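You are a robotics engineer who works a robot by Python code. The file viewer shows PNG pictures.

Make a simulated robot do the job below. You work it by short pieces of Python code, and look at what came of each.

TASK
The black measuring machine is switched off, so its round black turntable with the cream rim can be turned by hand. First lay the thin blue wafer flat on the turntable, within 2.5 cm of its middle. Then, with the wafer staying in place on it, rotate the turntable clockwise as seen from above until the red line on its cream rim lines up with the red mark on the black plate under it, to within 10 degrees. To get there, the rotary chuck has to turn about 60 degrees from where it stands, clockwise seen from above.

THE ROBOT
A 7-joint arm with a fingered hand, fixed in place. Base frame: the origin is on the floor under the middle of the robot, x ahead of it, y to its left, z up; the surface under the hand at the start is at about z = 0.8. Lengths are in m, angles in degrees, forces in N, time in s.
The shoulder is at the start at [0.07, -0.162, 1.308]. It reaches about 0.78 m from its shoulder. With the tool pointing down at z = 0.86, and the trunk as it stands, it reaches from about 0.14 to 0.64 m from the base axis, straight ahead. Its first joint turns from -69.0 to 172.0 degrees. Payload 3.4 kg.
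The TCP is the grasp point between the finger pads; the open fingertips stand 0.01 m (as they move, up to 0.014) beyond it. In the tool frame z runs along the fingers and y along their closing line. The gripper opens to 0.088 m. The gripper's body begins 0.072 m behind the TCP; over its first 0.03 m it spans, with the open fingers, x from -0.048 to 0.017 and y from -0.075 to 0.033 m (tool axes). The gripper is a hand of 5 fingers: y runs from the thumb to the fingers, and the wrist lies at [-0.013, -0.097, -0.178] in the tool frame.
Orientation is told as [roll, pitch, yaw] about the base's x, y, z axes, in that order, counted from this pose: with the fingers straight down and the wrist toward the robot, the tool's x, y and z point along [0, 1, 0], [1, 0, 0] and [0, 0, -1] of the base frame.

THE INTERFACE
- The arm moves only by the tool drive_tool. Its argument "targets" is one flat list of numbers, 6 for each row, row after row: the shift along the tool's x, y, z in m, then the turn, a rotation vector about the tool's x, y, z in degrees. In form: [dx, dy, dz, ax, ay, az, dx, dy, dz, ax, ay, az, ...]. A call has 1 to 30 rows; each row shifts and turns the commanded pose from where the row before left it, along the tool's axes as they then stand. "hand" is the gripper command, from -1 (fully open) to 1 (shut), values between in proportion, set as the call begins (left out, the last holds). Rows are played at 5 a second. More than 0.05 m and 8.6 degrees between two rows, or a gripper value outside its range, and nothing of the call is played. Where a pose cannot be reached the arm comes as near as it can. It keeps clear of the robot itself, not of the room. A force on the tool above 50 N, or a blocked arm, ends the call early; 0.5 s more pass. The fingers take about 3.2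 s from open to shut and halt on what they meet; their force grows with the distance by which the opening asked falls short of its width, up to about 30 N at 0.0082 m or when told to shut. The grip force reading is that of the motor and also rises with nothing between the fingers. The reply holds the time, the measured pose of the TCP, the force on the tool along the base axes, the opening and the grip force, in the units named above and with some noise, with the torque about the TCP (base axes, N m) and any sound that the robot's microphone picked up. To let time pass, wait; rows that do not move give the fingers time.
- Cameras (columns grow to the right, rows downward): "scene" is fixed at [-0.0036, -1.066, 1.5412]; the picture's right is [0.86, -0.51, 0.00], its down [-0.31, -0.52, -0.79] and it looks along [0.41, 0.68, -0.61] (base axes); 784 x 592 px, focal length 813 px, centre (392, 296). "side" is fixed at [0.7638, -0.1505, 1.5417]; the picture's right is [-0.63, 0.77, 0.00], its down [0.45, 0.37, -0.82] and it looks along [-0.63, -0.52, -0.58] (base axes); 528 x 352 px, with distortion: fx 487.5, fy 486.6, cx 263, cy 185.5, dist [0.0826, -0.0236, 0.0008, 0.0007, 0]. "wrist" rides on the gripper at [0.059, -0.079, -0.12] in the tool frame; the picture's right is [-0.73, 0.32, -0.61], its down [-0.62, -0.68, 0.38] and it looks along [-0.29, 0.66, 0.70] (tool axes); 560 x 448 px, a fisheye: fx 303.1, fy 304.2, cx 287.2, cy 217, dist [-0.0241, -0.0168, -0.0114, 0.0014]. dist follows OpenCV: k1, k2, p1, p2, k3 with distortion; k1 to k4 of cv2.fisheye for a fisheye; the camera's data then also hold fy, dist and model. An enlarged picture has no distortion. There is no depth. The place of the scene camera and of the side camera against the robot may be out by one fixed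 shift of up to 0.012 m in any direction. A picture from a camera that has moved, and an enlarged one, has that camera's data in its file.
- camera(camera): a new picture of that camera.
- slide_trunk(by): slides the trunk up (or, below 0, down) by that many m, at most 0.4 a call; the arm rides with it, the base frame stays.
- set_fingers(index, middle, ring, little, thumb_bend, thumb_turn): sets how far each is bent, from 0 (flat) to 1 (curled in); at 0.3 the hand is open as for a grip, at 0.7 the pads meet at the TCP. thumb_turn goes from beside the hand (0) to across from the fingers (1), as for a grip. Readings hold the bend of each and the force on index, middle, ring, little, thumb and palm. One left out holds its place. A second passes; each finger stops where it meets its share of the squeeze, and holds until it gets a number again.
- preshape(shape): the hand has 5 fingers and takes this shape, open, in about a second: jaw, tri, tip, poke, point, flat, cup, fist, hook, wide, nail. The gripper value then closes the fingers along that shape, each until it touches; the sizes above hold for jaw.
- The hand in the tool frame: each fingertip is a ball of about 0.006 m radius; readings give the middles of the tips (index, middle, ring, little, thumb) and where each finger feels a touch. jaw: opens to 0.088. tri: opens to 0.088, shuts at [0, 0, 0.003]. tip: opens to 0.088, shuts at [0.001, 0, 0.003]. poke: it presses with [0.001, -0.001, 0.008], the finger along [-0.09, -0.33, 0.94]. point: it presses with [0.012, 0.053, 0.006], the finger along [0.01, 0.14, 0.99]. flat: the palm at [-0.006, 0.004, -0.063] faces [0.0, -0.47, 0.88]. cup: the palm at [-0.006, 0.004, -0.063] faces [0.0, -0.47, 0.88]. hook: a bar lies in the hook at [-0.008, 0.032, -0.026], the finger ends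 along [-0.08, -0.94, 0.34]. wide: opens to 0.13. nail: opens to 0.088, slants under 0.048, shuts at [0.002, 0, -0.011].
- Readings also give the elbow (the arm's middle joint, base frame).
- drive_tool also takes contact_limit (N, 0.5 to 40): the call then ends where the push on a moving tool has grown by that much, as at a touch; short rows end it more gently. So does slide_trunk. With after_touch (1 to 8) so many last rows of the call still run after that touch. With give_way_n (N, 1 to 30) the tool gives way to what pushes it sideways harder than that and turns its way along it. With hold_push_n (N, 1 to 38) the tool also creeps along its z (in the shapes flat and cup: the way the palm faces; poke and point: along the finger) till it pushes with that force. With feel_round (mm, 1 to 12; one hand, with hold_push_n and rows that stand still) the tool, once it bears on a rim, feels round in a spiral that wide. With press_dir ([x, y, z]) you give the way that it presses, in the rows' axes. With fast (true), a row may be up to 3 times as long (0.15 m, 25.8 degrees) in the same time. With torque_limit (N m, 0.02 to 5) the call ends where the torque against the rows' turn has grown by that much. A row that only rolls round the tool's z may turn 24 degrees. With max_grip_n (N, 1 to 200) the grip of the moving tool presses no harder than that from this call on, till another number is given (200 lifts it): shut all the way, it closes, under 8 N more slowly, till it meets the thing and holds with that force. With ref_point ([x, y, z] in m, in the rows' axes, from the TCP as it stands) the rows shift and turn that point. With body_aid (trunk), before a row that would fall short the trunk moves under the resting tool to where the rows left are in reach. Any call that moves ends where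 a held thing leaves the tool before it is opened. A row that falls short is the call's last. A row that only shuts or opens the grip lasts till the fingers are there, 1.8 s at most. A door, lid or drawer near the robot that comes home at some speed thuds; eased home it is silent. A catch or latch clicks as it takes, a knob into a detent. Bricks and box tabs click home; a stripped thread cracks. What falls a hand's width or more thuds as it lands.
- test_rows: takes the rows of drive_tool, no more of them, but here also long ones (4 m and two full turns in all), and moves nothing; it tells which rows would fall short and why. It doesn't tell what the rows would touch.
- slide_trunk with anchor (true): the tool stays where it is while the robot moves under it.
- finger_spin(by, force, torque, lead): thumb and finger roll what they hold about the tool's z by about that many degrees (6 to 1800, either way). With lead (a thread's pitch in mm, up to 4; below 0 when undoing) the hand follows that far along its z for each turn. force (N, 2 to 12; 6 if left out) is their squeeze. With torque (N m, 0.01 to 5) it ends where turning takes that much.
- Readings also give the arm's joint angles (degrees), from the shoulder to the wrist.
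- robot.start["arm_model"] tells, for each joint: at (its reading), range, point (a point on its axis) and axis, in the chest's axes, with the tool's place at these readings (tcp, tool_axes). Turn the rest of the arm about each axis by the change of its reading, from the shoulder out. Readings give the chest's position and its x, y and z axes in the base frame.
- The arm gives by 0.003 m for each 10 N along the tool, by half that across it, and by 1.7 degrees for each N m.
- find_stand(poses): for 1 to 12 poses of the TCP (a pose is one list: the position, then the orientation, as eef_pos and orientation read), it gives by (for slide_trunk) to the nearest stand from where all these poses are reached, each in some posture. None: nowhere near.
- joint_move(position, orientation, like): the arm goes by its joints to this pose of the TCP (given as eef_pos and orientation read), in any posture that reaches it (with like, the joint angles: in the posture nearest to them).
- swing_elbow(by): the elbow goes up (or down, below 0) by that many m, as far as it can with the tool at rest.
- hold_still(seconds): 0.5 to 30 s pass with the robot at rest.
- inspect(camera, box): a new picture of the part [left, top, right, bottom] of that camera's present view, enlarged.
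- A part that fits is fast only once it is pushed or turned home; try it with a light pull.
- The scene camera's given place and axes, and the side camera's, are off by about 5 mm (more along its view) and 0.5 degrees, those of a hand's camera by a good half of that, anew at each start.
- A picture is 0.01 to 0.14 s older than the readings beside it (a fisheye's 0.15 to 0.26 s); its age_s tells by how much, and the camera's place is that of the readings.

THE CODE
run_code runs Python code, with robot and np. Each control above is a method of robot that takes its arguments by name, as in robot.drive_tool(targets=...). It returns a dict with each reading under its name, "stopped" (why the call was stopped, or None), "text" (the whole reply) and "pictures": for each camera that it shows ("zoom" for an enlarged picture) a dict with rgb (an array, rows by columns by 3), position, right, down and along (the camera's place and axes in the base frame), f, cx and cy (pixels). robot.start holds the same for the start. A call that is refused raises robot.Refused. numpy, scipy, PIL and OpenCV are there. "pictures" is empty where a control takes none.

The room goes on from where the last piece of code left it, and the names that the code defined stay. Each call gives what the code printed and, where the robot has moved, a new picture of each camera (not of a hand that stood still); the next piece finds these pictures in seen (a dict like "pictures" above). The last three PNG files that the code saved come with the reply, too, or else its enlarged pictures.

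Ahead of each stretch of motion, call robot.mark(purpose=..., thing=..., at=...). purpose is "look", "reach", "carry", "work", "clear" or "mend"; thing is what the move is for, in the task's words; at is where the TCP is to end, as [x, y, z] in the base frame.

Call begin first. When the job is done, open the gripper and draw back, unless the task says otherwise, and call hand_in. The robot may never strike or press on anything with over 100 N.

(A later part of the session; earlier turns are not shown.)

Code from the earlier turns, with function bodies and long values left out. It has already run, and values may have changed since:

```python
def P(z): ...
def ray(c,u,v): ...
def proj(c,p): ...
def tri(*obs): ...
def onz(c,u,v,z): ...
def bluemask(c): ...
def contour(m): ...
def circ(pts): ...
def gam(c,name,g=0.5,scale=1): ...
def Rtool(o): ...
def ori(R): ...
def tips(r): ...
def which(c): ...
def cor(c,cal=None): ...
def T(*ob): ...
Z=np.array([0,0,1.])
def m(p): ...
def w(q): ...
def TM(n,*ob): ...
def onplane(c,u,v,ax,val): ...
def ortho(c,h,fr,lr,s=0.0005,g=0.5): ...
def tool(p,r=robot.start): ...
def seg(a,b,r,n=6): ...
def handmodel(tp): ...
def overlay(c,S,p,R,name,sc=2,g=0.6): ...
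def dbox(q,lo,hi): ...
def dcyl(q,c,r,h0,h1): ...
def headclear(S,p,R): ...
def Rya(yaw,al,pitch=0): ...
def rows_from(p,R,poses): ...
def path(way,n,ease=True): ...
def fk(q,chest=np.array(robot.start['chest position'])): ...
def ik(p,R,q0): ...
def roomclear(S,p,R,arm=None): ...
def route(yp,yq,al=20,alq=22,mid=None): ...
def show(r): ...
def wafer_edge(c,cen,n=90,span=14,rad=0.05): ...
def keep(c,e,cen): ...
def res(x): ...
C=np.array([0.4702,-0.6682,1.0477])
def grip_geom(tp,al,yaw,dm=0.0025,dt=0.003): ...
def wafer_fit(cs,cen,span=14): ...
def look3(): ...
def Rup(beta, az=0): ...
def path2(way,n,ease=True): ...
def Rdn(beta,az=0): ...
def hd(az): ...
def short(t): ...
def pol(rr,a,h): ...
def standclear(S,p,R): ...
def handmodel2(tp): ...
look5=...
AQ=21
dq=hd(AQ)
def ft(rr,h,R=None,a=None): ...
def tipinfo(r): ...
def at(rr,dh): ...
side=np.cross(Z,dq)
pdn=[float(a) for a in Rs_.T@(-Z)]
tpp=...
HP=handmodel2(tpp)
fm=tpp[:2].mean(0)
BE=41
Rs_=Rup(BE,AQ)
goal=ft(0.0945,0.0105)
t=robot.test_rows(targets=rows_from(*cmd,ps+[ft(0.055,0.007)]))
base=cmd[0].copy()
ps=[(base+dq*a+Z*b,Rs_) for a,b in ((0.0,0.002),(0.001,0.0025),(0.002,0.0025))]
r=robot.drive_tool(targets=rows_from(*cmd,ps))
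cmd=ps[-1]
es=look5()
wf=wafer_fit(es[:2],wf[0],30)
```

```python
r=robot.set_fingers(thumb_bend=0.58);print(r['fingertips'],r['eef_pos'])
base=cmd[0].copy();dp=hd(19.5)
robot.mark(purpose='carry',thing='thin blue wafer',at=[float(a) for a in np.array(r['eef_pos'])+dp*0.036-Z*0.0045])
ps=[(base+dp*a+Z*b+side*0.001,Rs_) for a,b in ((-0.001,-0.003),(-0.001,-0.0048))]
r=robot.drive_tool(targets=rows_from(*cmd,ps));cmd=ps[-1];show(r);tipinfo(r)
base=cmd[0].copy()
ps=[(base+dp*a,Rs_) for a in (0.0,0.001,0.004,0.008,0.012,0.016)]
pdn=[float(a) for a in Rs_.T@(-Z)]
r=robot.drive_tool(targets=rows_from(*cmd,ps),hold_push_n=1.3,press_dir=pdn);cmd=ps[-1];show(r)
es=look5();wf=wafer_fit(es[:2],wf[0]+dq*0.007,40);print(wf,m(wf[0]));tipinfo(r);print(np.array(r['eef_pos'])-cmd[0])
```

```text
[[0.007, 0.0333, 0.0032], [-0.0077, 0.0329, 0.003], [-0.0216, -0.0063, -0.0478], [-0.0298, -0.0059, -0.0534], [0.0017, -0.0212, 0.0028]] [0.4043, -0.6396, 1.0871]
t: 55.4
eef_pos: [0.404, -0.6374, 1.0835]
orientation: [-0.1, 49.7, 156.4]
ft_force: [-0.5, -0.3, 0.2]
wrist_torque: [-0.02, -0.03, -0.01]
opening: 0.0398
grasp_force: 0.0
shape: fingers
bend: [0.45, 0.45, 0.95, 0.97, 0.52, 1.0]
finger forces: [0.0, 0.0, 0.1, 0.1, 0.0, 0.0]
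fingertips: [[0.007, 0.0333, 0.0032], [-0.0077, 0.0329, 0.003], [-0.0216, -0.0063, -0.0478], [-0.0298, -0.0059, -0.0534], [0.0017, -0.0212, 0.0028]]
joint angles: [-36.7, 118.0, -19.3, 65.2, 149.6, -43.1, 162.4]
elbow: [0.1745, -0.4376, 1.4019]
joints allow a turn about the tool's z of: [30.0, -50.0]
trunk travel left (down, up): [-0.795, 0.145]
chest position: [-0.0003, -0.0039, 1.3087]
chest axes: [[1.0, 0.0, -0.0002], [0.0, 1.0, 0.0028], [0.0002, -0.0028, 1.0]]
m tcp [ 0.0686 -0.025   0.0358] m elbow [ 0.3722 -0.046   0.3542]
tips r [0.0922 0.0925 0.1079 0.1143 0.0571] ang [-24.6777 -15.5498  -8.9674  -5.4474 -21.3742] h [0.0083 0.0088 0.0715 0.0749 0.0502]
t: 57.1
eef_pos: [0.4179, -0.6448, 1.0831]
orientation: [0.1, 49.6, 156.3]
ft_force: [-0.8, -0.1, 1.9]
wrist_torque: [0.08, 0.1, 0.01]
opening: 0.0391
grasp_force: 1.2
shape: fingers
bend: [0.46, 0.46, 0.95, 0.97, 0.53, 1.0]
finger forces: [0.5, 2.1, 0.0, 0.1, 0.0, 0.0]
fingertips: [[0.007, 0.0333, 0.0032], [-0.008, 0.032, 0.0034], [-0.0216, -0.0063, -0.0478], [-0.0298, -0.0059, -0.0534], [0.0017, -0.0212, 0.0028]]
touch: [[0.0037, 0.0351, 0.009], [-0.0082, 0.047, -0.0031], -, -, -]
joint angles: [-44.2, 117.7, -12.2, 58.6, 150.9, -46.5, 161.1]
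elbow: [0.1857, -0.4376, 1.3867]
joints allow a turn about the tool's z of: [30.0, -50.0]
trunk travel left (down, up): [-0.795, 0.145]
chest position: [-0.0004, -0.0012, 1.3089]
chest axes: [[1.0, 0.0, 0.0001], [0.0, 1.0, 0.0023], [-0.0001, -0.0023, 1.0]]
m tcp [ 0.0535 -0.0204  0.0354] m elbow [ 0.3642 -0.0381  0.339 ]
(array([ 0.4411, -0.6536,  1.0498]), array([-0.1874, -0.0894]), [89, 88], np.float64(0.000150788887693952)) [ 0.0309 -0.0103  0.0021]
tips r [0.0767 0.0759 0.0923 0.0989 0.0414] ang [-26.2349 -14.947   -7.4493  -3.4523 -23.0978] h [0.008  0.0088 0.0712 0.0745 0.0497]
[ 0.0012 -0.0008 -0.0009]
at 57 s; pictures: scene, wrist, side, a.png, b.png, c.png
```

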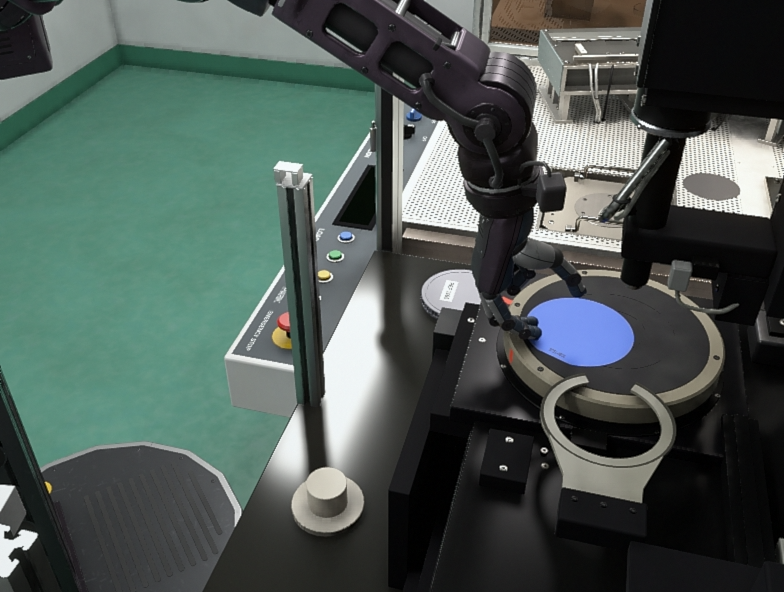

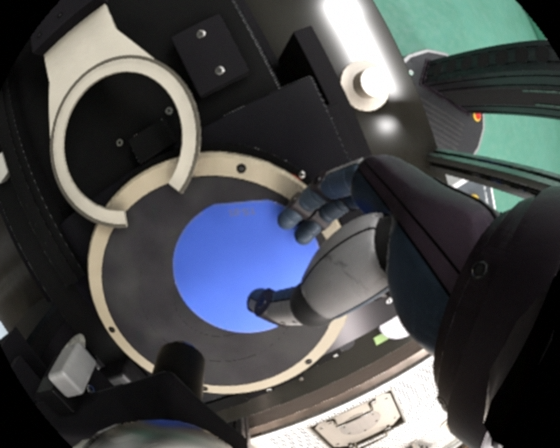

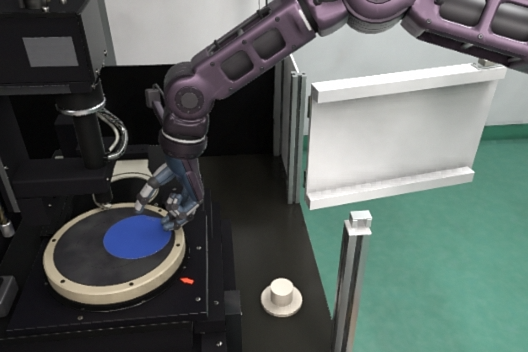

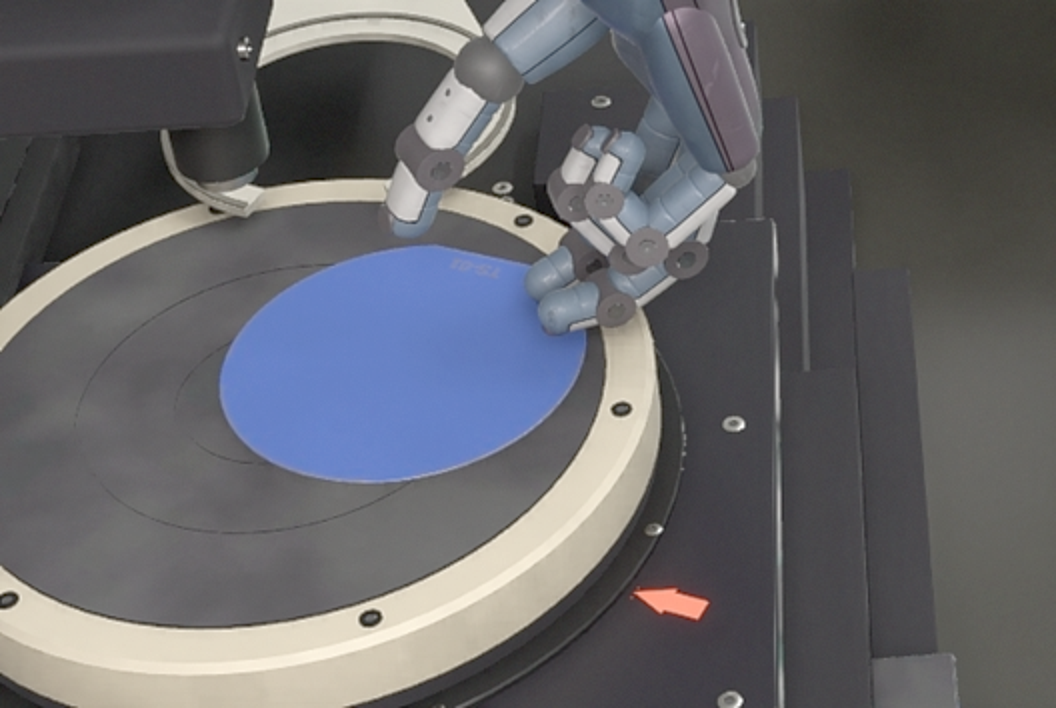

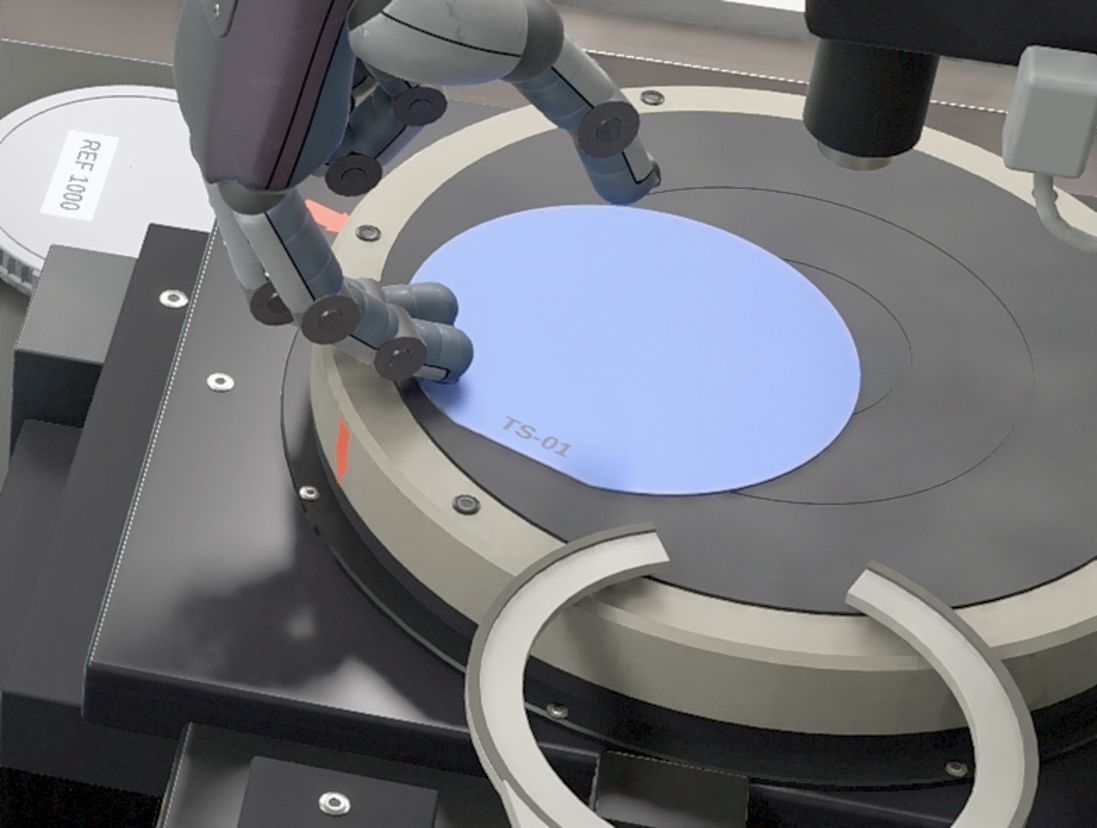

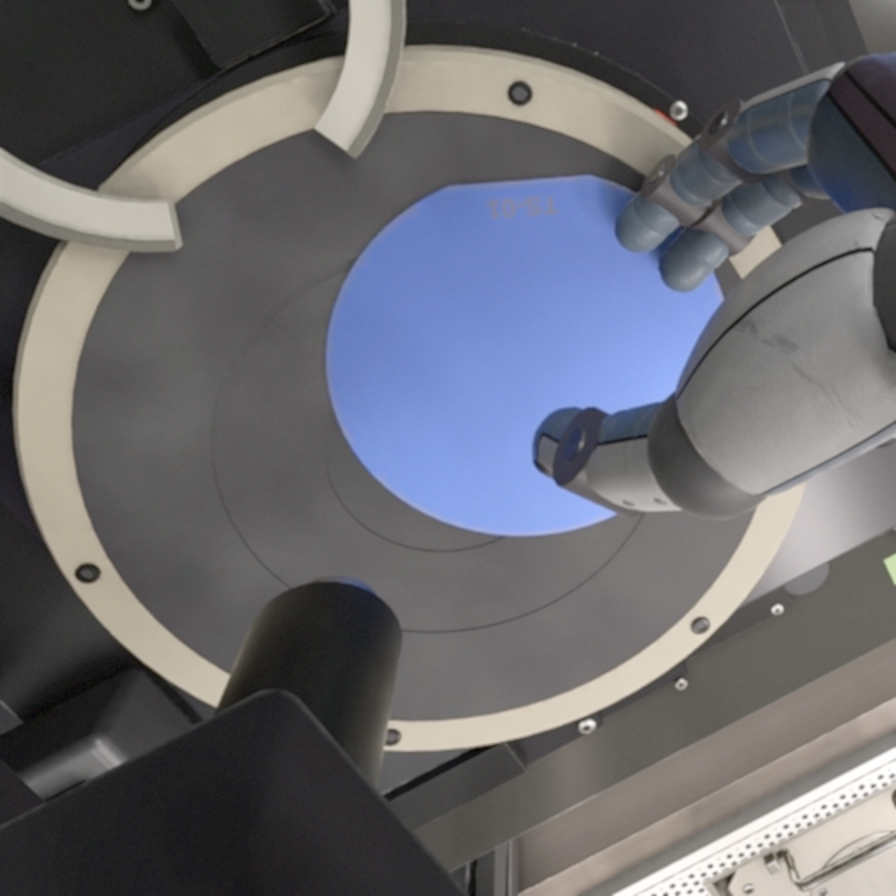

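```python
g1,g2,g3=es
for n,ob in [('idx dip side',[(g2,400/1.4,357/1.4),(g3,659/1.6,176/1.6)]),('idx pip side',[(g2,331/1.4,319/1.4),(g3,722/1.6,124/1.6)]),('idx tip',[(g2,448/1.4,353/1.4),(g3,639/1.6,230/1.6)]),('idx tip',[(g2,448/1.4,353/1.4),(g1,544/2,280/2)])]:
    p,e=T(*ob);print(n,tool(p,r),m(p),e)
print(m(tips(r)[0]))
tpp=np.array(r['fingertips']);tpp[1]=[-0.008,0.015,0.003]
HP=handmodel2(tpp);fm=tpp[0]
for be in (41,43,45):
  for az in (21,26):
    R=Rup(be,az);print(be,az,{k:round(v,3) for k,v in headclear(HP,*ft(0.055,0.007,R,-19)).items()})
```

```text
idx dip side [ 0.0137  0.0363 -0.0116] [ 0.0788 -0.0449  0.0153] [0.0005, 0.0005]
idx pip side [ 0.0151  0.0371 -0.0327] [ 0.0936 -0.0522  0.0284] [0.0005, 0.0005]
idx tip [0.0071 0.0323 0.0015] [ 0.0694 -0.0342  0.0098] [0.0007, 0.0007]
idx tip [0.0056 0.0326 0.0035] [ 0.0687 -0.0323  0.0083] [0.0, 0.0]
[ 0.0688 -0.0339  0.008 ]
41 21 {'lens': np.float64(0.022), 'bracket': np.float64(0.033), 'tube': np.float64(0.042), 'head': np.float64(0.043), 'cable': np.float64(0.014)}
41 26 {'lens': np.float64(0.024), 'bracket': np.float64(0.034), 'tube': np.float64(0.039), 'head': np.float64(0.041), 'cable': np.float64(0.01)}
43 21 {'lens': np.float64(0.022), 'bracket': np.float64(0.031), 'tube': np.float64(0.035), 'head': np.float64(0.039), 'cable': np.float64(0.008)}
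43 26 {'lens': np.float64(0.024), 'bracket': np.float64(0.032), 'tube': np.float64(0.033), 'head': np.float64(0.038), 'cable': np.float64(0.004)}
45 21 {'lens': np.float64(0.022), 'bracket': np.float64(0.029), 'tube': np.float64(0.029), 'head': np.float64(0.032), 'cable': np.float64(0.003)}
45 26 {'lens': np.float64(0.024), 'bracket': np.float64(0.029), 'tube': np.float64(0.027), 'head': np.float64(0.032), 'cable': np.float64(-0.002)}
at 57 s; pictures: none, as the robot has not moved
```

```python
cmd=(np.array(r['eef_pos'])+dp*0.0005-Z*0.0006,Rs_)
robot.mark(purpose='mend',thing='thin blue wafer',at=[float(a) for a in ft(0.0885,0.0065,Rs_,-19.3)[0]])
r=robot.set_fingers(middle=0.6);print(r['fingertips'],r['eef_pos'],r['finger forces'])
ps=[(cmd[0]+Z*0.003,Rs_),ft(0.082,0.0112,Rs_,-23),ft(0.0885,0.0105,Rs_,-19.6),ft(0.089,0.008,Rs_,-19.3),ft(0.0885,0.0062,Rs_,-19.3)]
r=robot.drive_tool(targets=rows_from(*cmd,ps));cmd=ps[-1];show(r)
es=look5();wf=wafer_fit(es[:2],wf[0],30);print(wf,m(wf[0]));tipinfo(r);print(np.array(r['eef_pos'])-cmd[0])
```

```text
[[0.0062, 0.0317, 0.0026], [-0.0097, 0.0293, 0.0034], [-0.0216, -0.0063, -0.0478], [-0.0298, -0.0059, -0.0534], [0.0017, -0.0212, 0.0028]] [0.4177, -0.6442, 1.0811] [1.2, 0.0, 0.0, 0.0, 0.1, 0.0]
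t: 59.4
eef_pos: [0.4116, -0.6303, 1.0807]
orientation: [0.1, 49.7, 156.4]
ft_force: [-1.1, 0.4, 2.8]
wrist_torque: [-0.01, 0.08, -0.02]
opening: 0.0383
grasp_force: 1.6
shape: fingers
bend: [0.47, 0.49, 0.95, 0.97, 0.54, 1.0]
finger forces: [1.7, 0.8, 0.0, 0.0, 0.1, 0.0]
fingertips: [[0.0062, 0.0317, 0.0026], [-0.0097, 0.0293, 0.0034], [-0.0216, -0.0063, -0.0478], [-0.0298, -0.0059, -0.0534], [0.0017, -0.0212, 0.0028]]
touch: [[0.0042, 0.0337, 0.01], [-0.0092, 0.043, -0.0005], -, -, -]
joint angles: [-37.5, 116.9, -15.5, 65.8, 144.5, -43.4, 166.4]
elbow: [0.1718, -0.4387, 1.3997]
joints allow a turn about the tool's z of: [30.0, -50.0]
trunk travel left (down, up): [-0.795, 0.145]
chest position: [-0.0005, -0.0031, 1.3098]
chest axes: [[1.0, -0.0001, 0.0002], [0.0001, 1.0, 0.0023], [-0.0002, -0.0023, 1.0]]
m tcp [ 0.0682 -0.0146  0.033 ] m elbow [ 0.3733 -0.0487  0.352 ]
(array([ 0.4411, -0.6537,  1.0498]), array([-0.2706, -0.1288]), [88, 89], np.float64(0.00017488796690553338)) [ 0.0309 -0.0103  0.0021]
tips r [0.0875 0.0878 0.1065 0.1135 0.0539] ang [-18.0832  -7.5794  -3.3675  -0.1304 -11.1751] h [0.0071 0.0084 0.0687 0.072  0.0474]
[ 0.0005  0.001  -0.0004]
at 59 s; pictures: scene, wrist, side, a.png, b.png, c.png
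```

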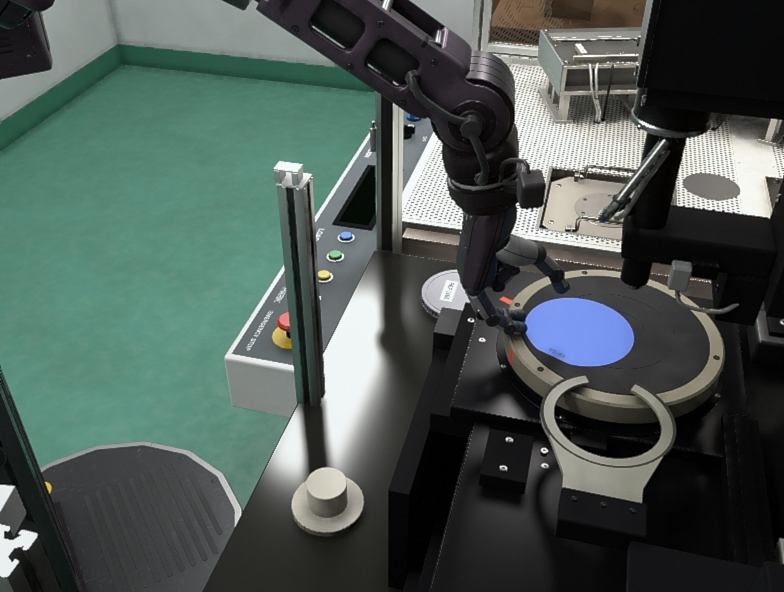

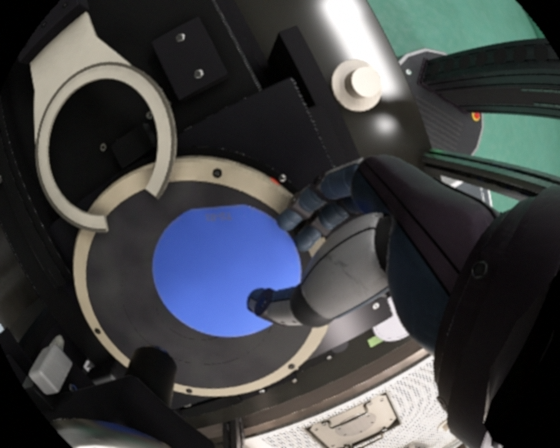

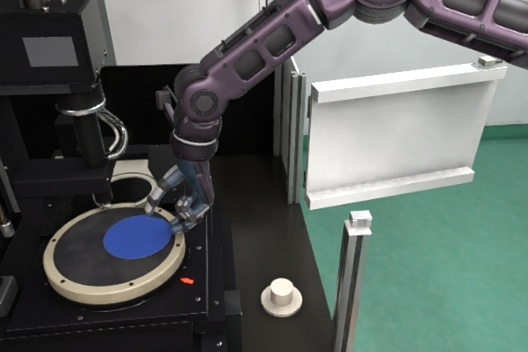

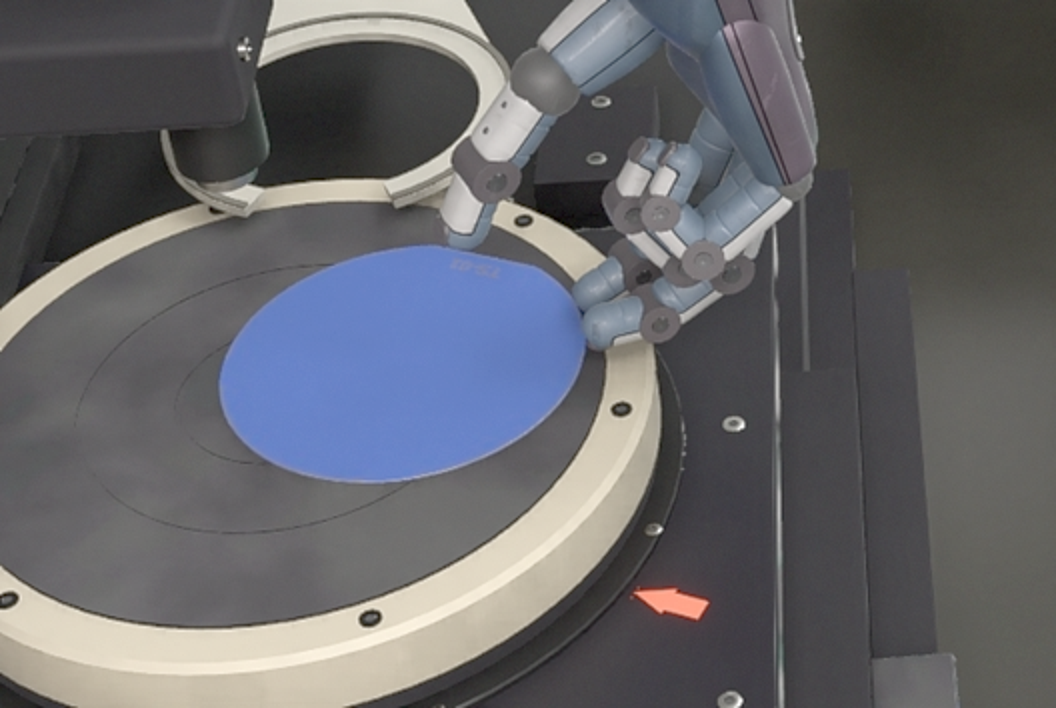

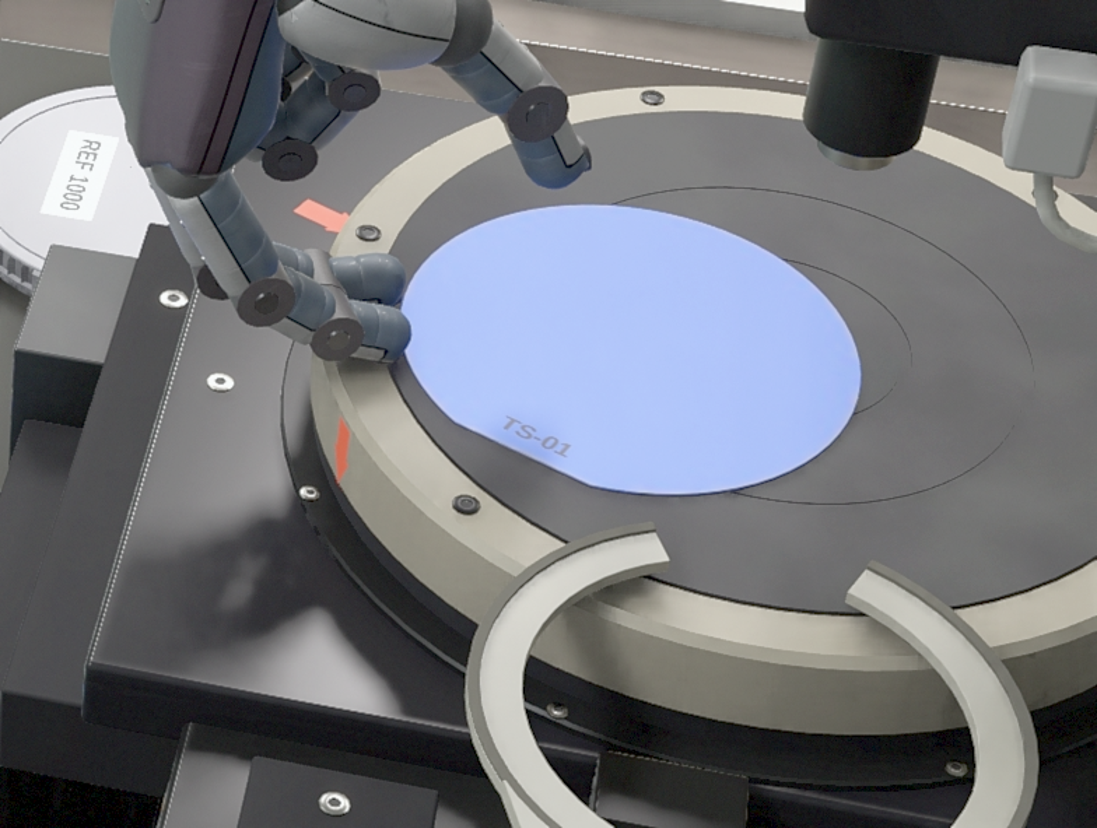

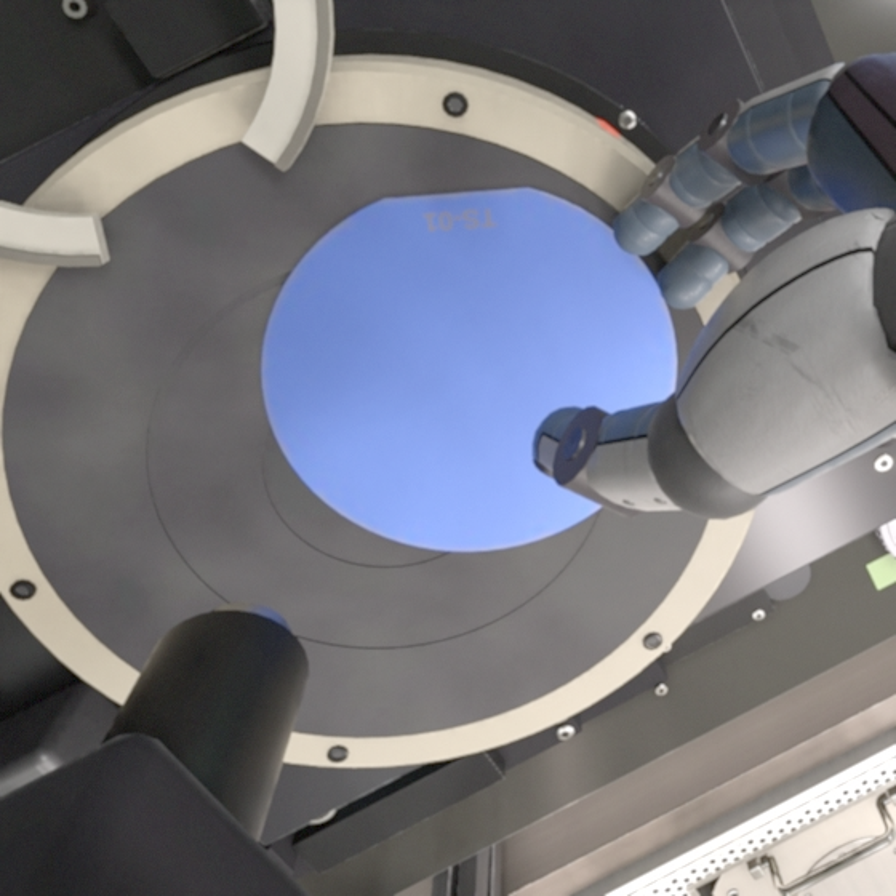

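```python
base=cmd[0].copy()
ps=[(base+Z*0.003,Rs_)]
r=robot.drive_tool(targets=rows_from(*cmd,ps));cmd=ps[-1];print(r['finger forces'])
r=robot.set_fingers(middle=0.72);show(r);tipinfo(r)
```

```text
[0.0, 0.0, 0.1, 0.1, 0.0, 0.0]
t: 61.3
eef_pos: [0.4112, -0.6319, 1.0819]
orientation: [0.1, 49.7, 156.4]
ft_force: [-0.1, -0.5, -0.7]
mean force: [-0.03, 0.0, -0.26]
wrist_torque: [0.01, 0.0, -0.01]
opening: 0.039
grasp_force: 0.0
shape: fingers
bend: [0.45, 0.63, 0.95, 0.97, 0.57, 1.0]
finger forces: [0.0, 0.0, 0.0, 0.0, 0.1, 0.1]
fingertips: [[0.0067, 0.0328, 0.0033], [-0.0104, 0.0127, 0.0027], [-0.0216, -0.0063, -0.0478], [-0.0298, -0.0059, -0.0534], [0.0017, -0.0212, 0.0028]]
joint angles: [-36.7, 117.1, -16.0, 66.0, 144.4, -43.7, 166.5]
elbow: [0.1707, -0.439, 1.3982]
trunk travel left (down, up): [-0.795, 0.145]
chest position: [0.0003, -0.0036, 1.3095]
chest axes: [[1.0, 0.0, -0.0003], [0.0, 1.0, 0.0028], [0.0003, -0.0028, 1.0]]
m tcp [ 0.0674 -0.0161  0.0342] m elbow [ 0.3738 -0.0497  0.3505]
tips r [0.0874 0.0774 0.1057 0.1126 0.0533] ang [-19.4728  -6.3912  -4.1599  -0.8507 -12.8421] h [0.0071 0.0228 0.0699 0.0732 0.0486]
at 61 s; pictures: scene, wrist, side
```

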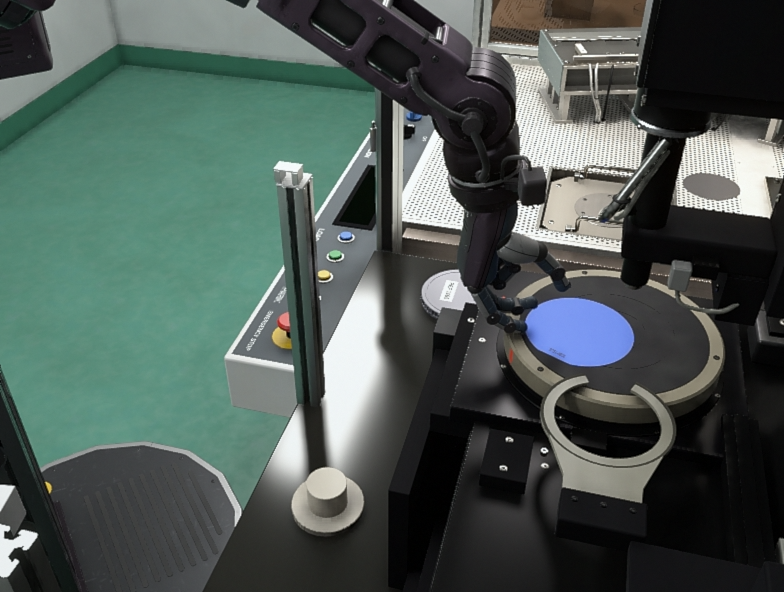

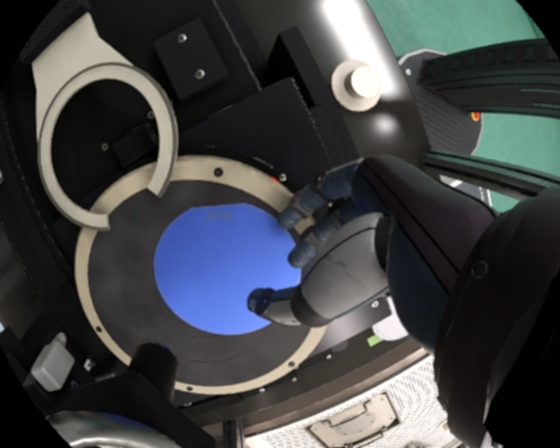

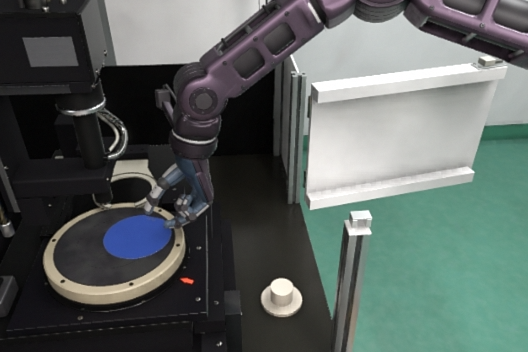

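```python
base=cmd[0].copy();dp=hd(18.5)
robot.mark(purpose='carry',thing='thin blue wafer',at=[float(a) for a in np.array(r['eef_pos'])+dp*0.03])
ps=[(base+dp*a-Z*0.0008,Rs_) for a in (0.0,0.0003,0.002,0.005,0.008,0.011,0.014,0.017)]
r=robot.drive_tool(targets=rows_from(*cmd,ps),hold_push_n=1.3,press_dir=pdn);cmd=ps[-1];show(r)
es=look5();wf=wafer_fit(es[:2],wf[0]+dp*0.01,50);print(wf,m(wf[0]));tipinfo(r);print(np.array(r['eef_pos'])-cmd[0])
```

```text
t: 63.2
eef_pos: [0.4258, -0.6375, 1.08]
orientation: [0.0, 49.7, 156.4]
ft_force: [0.3, -0.8, 1.7]
wrist_torque: [0.02, 0.05, -0.04]
opening: 0.0378
grasp_force: 0.8
shape: fingers
bend: [0.47, 0.72, 0.95, 0.97, 0.58, 1.0]
finger forces: [2.0, 0.0, 0.0, 0.0, 0.1, 0.0]
fingertips: [[0.0069, 0.0317, 0.0031], [-0.0096, 0.0022, 0.0], [-0.0216, -0.0063, -0.0478], [-0.0298, -0.0059, -0.0534], [0.0017, -0.0212, 0.0028]]
touch: [[0.0043, 0.034, 0.0089], -, -, -, -]
joint angles: [-45.5, 116.9, -8.0, 58.8, 146.4, -46.9, 164.5]
elbow: [0.1836, -0.4376, 1.3833]
joints allow a turn about the tool's z of: [30.0, -50.0]
trunk travel left (down, up): [-0.795, 0.145]
chest position: [0.0, -0.0031, 1.3096]
chest axes: [[1.0, 0.0, 0.0], [0.0, 1.0, 0.0024], [0.0, -0.0024, 1.0]]
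m tcp [ 0.0531 -0.0097  0.0323] m elbow [ 0.3657 -0.0396  0.3356]
(array([ 0.4559, -0.6594,  1.0498]), array([-0.3146, -0.0298]), [90, 90], np.float64(0.00018402143165576965)) [ 0.0164 -0.0039  0.0021]
tips r [0.0712 0.0579 0.0911 0.0984 0.0381] ang [-18.6171  -1.2543  -0.8748   2.6725  -8.2759] h [0.0061 0.0306 0.068  0.0713 0.0467]
[-0.0005  0.0014 -0.0033]
at 63 s; pictures: scene, wrist, side, a.png, b.png, c.png
```

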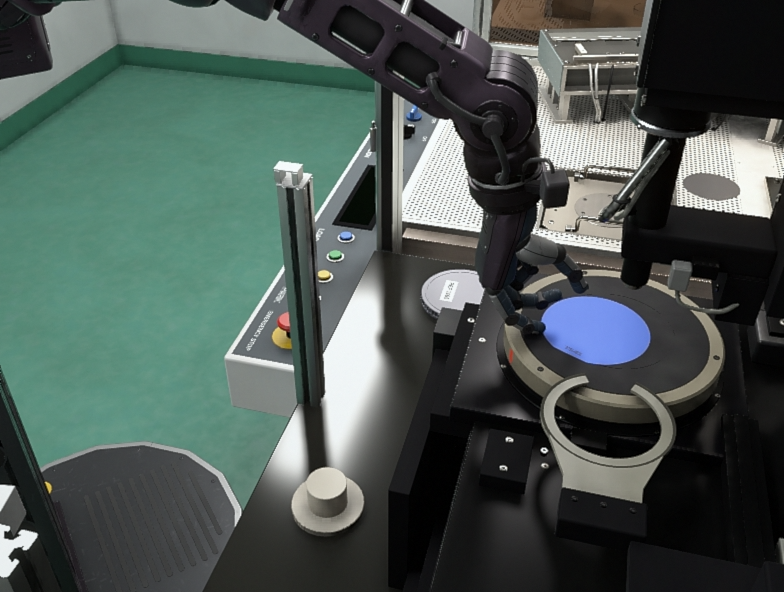

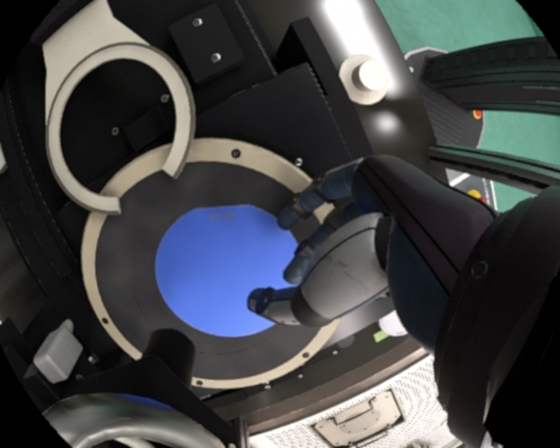

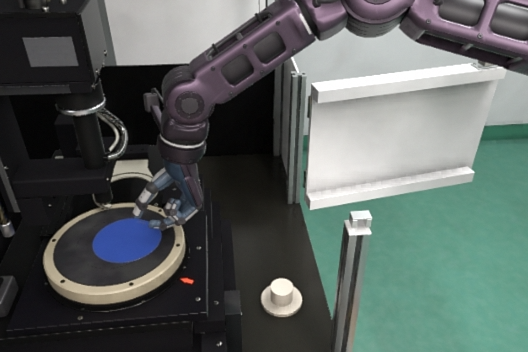

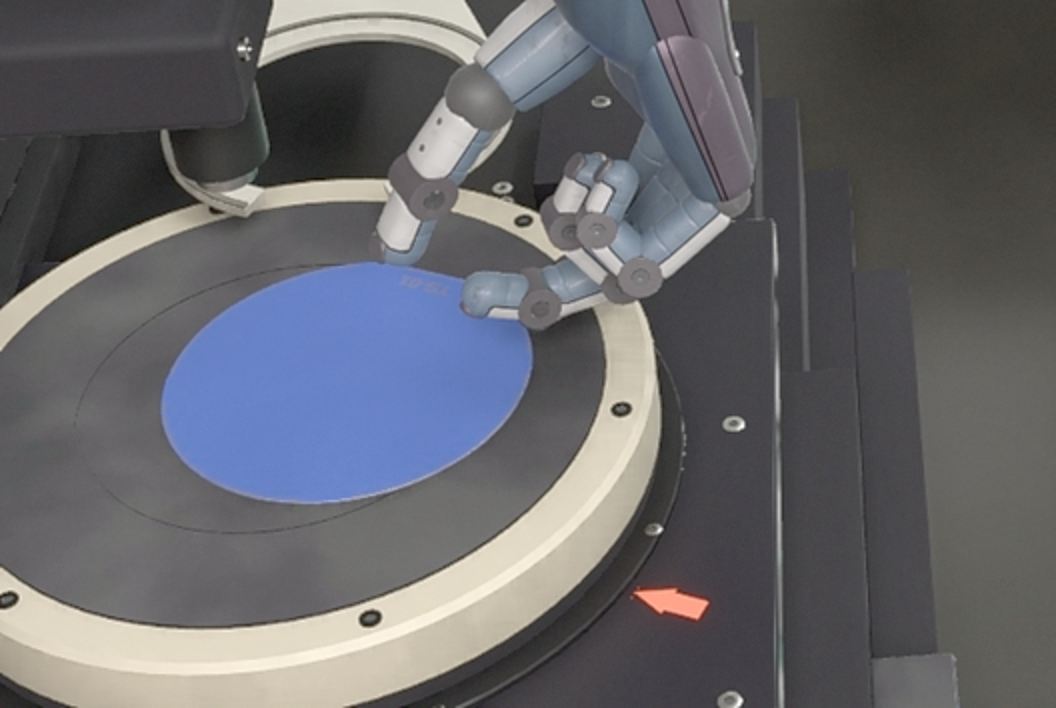

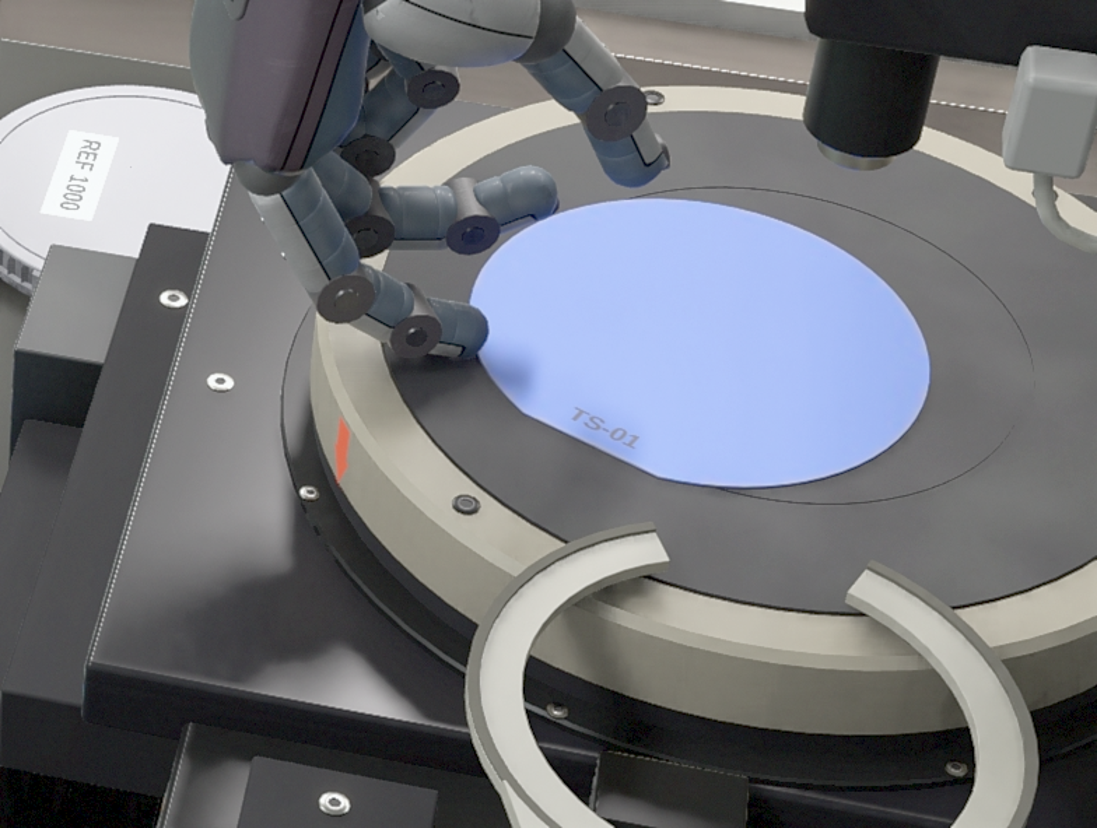

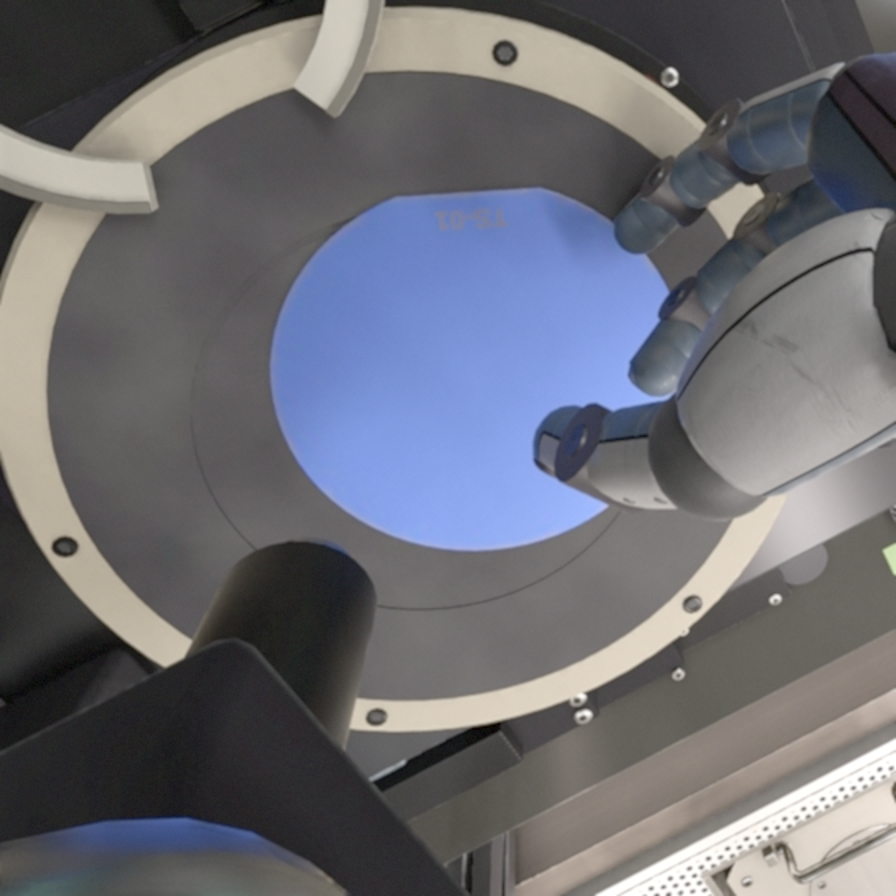

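```python
base=cmd[0].copy()
ps=[(base+hd(16)*a,Rs_) for a in (0.003,0.006,0.009,0.011)]
r=robot.drive_tool(targets=rows_from(*cmd,ps),hold_push_n=1.3,press_dir=pdn);cmd=ps[-1];show(r)
es=look5();wf=wafer_fit(es[:2],wf[0]+dp*0.01,40);print(wf,m(wf[0]));tipinfo(r);print(np.array(r['eef_pos'])-cmd[0])
cmd=(np.array(r['eef_pos'])-Z*0.0008,Rs_)
HP=handmodel2(np.array(r['fingertips']))
for a0,z0,z1_ in ((-45,30,25),(-45,30,30),(-40,33,28),(-45,25,22)):
    way=[ft(0.075,0.016,Rup(41,25),-28),ft(0.091,0.006,Rup(41,z0),a0)]+[ft(0.091,0.006,Rup(41,z0+(z1_-z0)*k/6),a0+k*11) for k in range(1,7)]
    print(a0,z0,z1_,short(robot.test_rows(targets=rows_from(*cmd,way))),[round(min({**headclear(HP,*x),**roomclear(HP,*x)}.values()),3) for x in way])
```

```text
t: 64.5
eef_pos: [0.4357, -0.6432, 1.0805]
orientation: [0.0, 49.7, 156.4]
ft_force: [-0.3, 0.4, 0.4]
wrist_torque: [-0.02, 0.01, 0.0]
opening: 0.0382
grasp_force: 0.5
shape: fingers
bend: [0.46, 0.72, 0.95, 0.97, 0.58, 1.0]
finger forces: [1.5, 0.0, 0.1, 0.0, 0.0, 0.0]
fingertips: [[0.0069, 0.0317, 0.0031], [-0.0096, 0.0022, 0.0], [-0.0216, -0.0063, -0.0478], [-0.0298, -0.0059, -0.0534], [0.0017, -0.0212, 0.0028]]
touch: [[0.0045, 0.0348, 0.0102], -, -, -, -]
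joint angles: [-51.2, 117.4, -3.1, 53.4, 148.3, -49.3, 162.6]
elbow: [0.1973, -0.4419, 1.3766]
joints allow a turn about the tool's z of: [30.0, -50.0]
trunk travel left (down, up): [-0.795, 0.145]
chest position: [0.0003, -0.0033, 1.3095]
chest axes: [[1.0, 0.0, -0.0002], [0.0, 1.0, 0.0026], [0.0002, -0.0026, 1.0]]
m tcp [ 0.0421 -0.0067  0.0328] m elbow [ 0.353  -0.033   0.3289]
(array([ 0.4662, -0.6636,  1.0499]), array([-0.0686, -0.1794]), [90, 89], np.float64(0.00014459648034640532)) [0.006  0.0004 0.0022]
tips r [0.0598 0.0469 0.0801 0.0876 0.0268] ang [-19.2946   2.0776   1.1288   4.9488  -5.3878] h [0.0066 0.0311 0.0685 0.0718 0.0472]
[-0.0002  0.001  -0.0028]
-45 30 25 OK [np.float64(0.028), 0.011, 0.028, 0.031, 0.031, 0.031, 0.031, 0.031]
-45 30 30 OK [np.float64(0.028), 0.011, 0.028, 0.031, 0.031, 0.031, 0.031, 0.031]
-40 33 28 OK [np.float64(0.028), 0.018, 0.031, 0.031, 0.031, 0.031, 0.031, 0.031]
-45 25 22 OK [np.float64(0.028), 0.011, 0.028, 0.031, 0.031, 0.031, 0.031, 0.031]
at 65 s; pictures: scene, wrist, side, a.png, b.png, c.png
```

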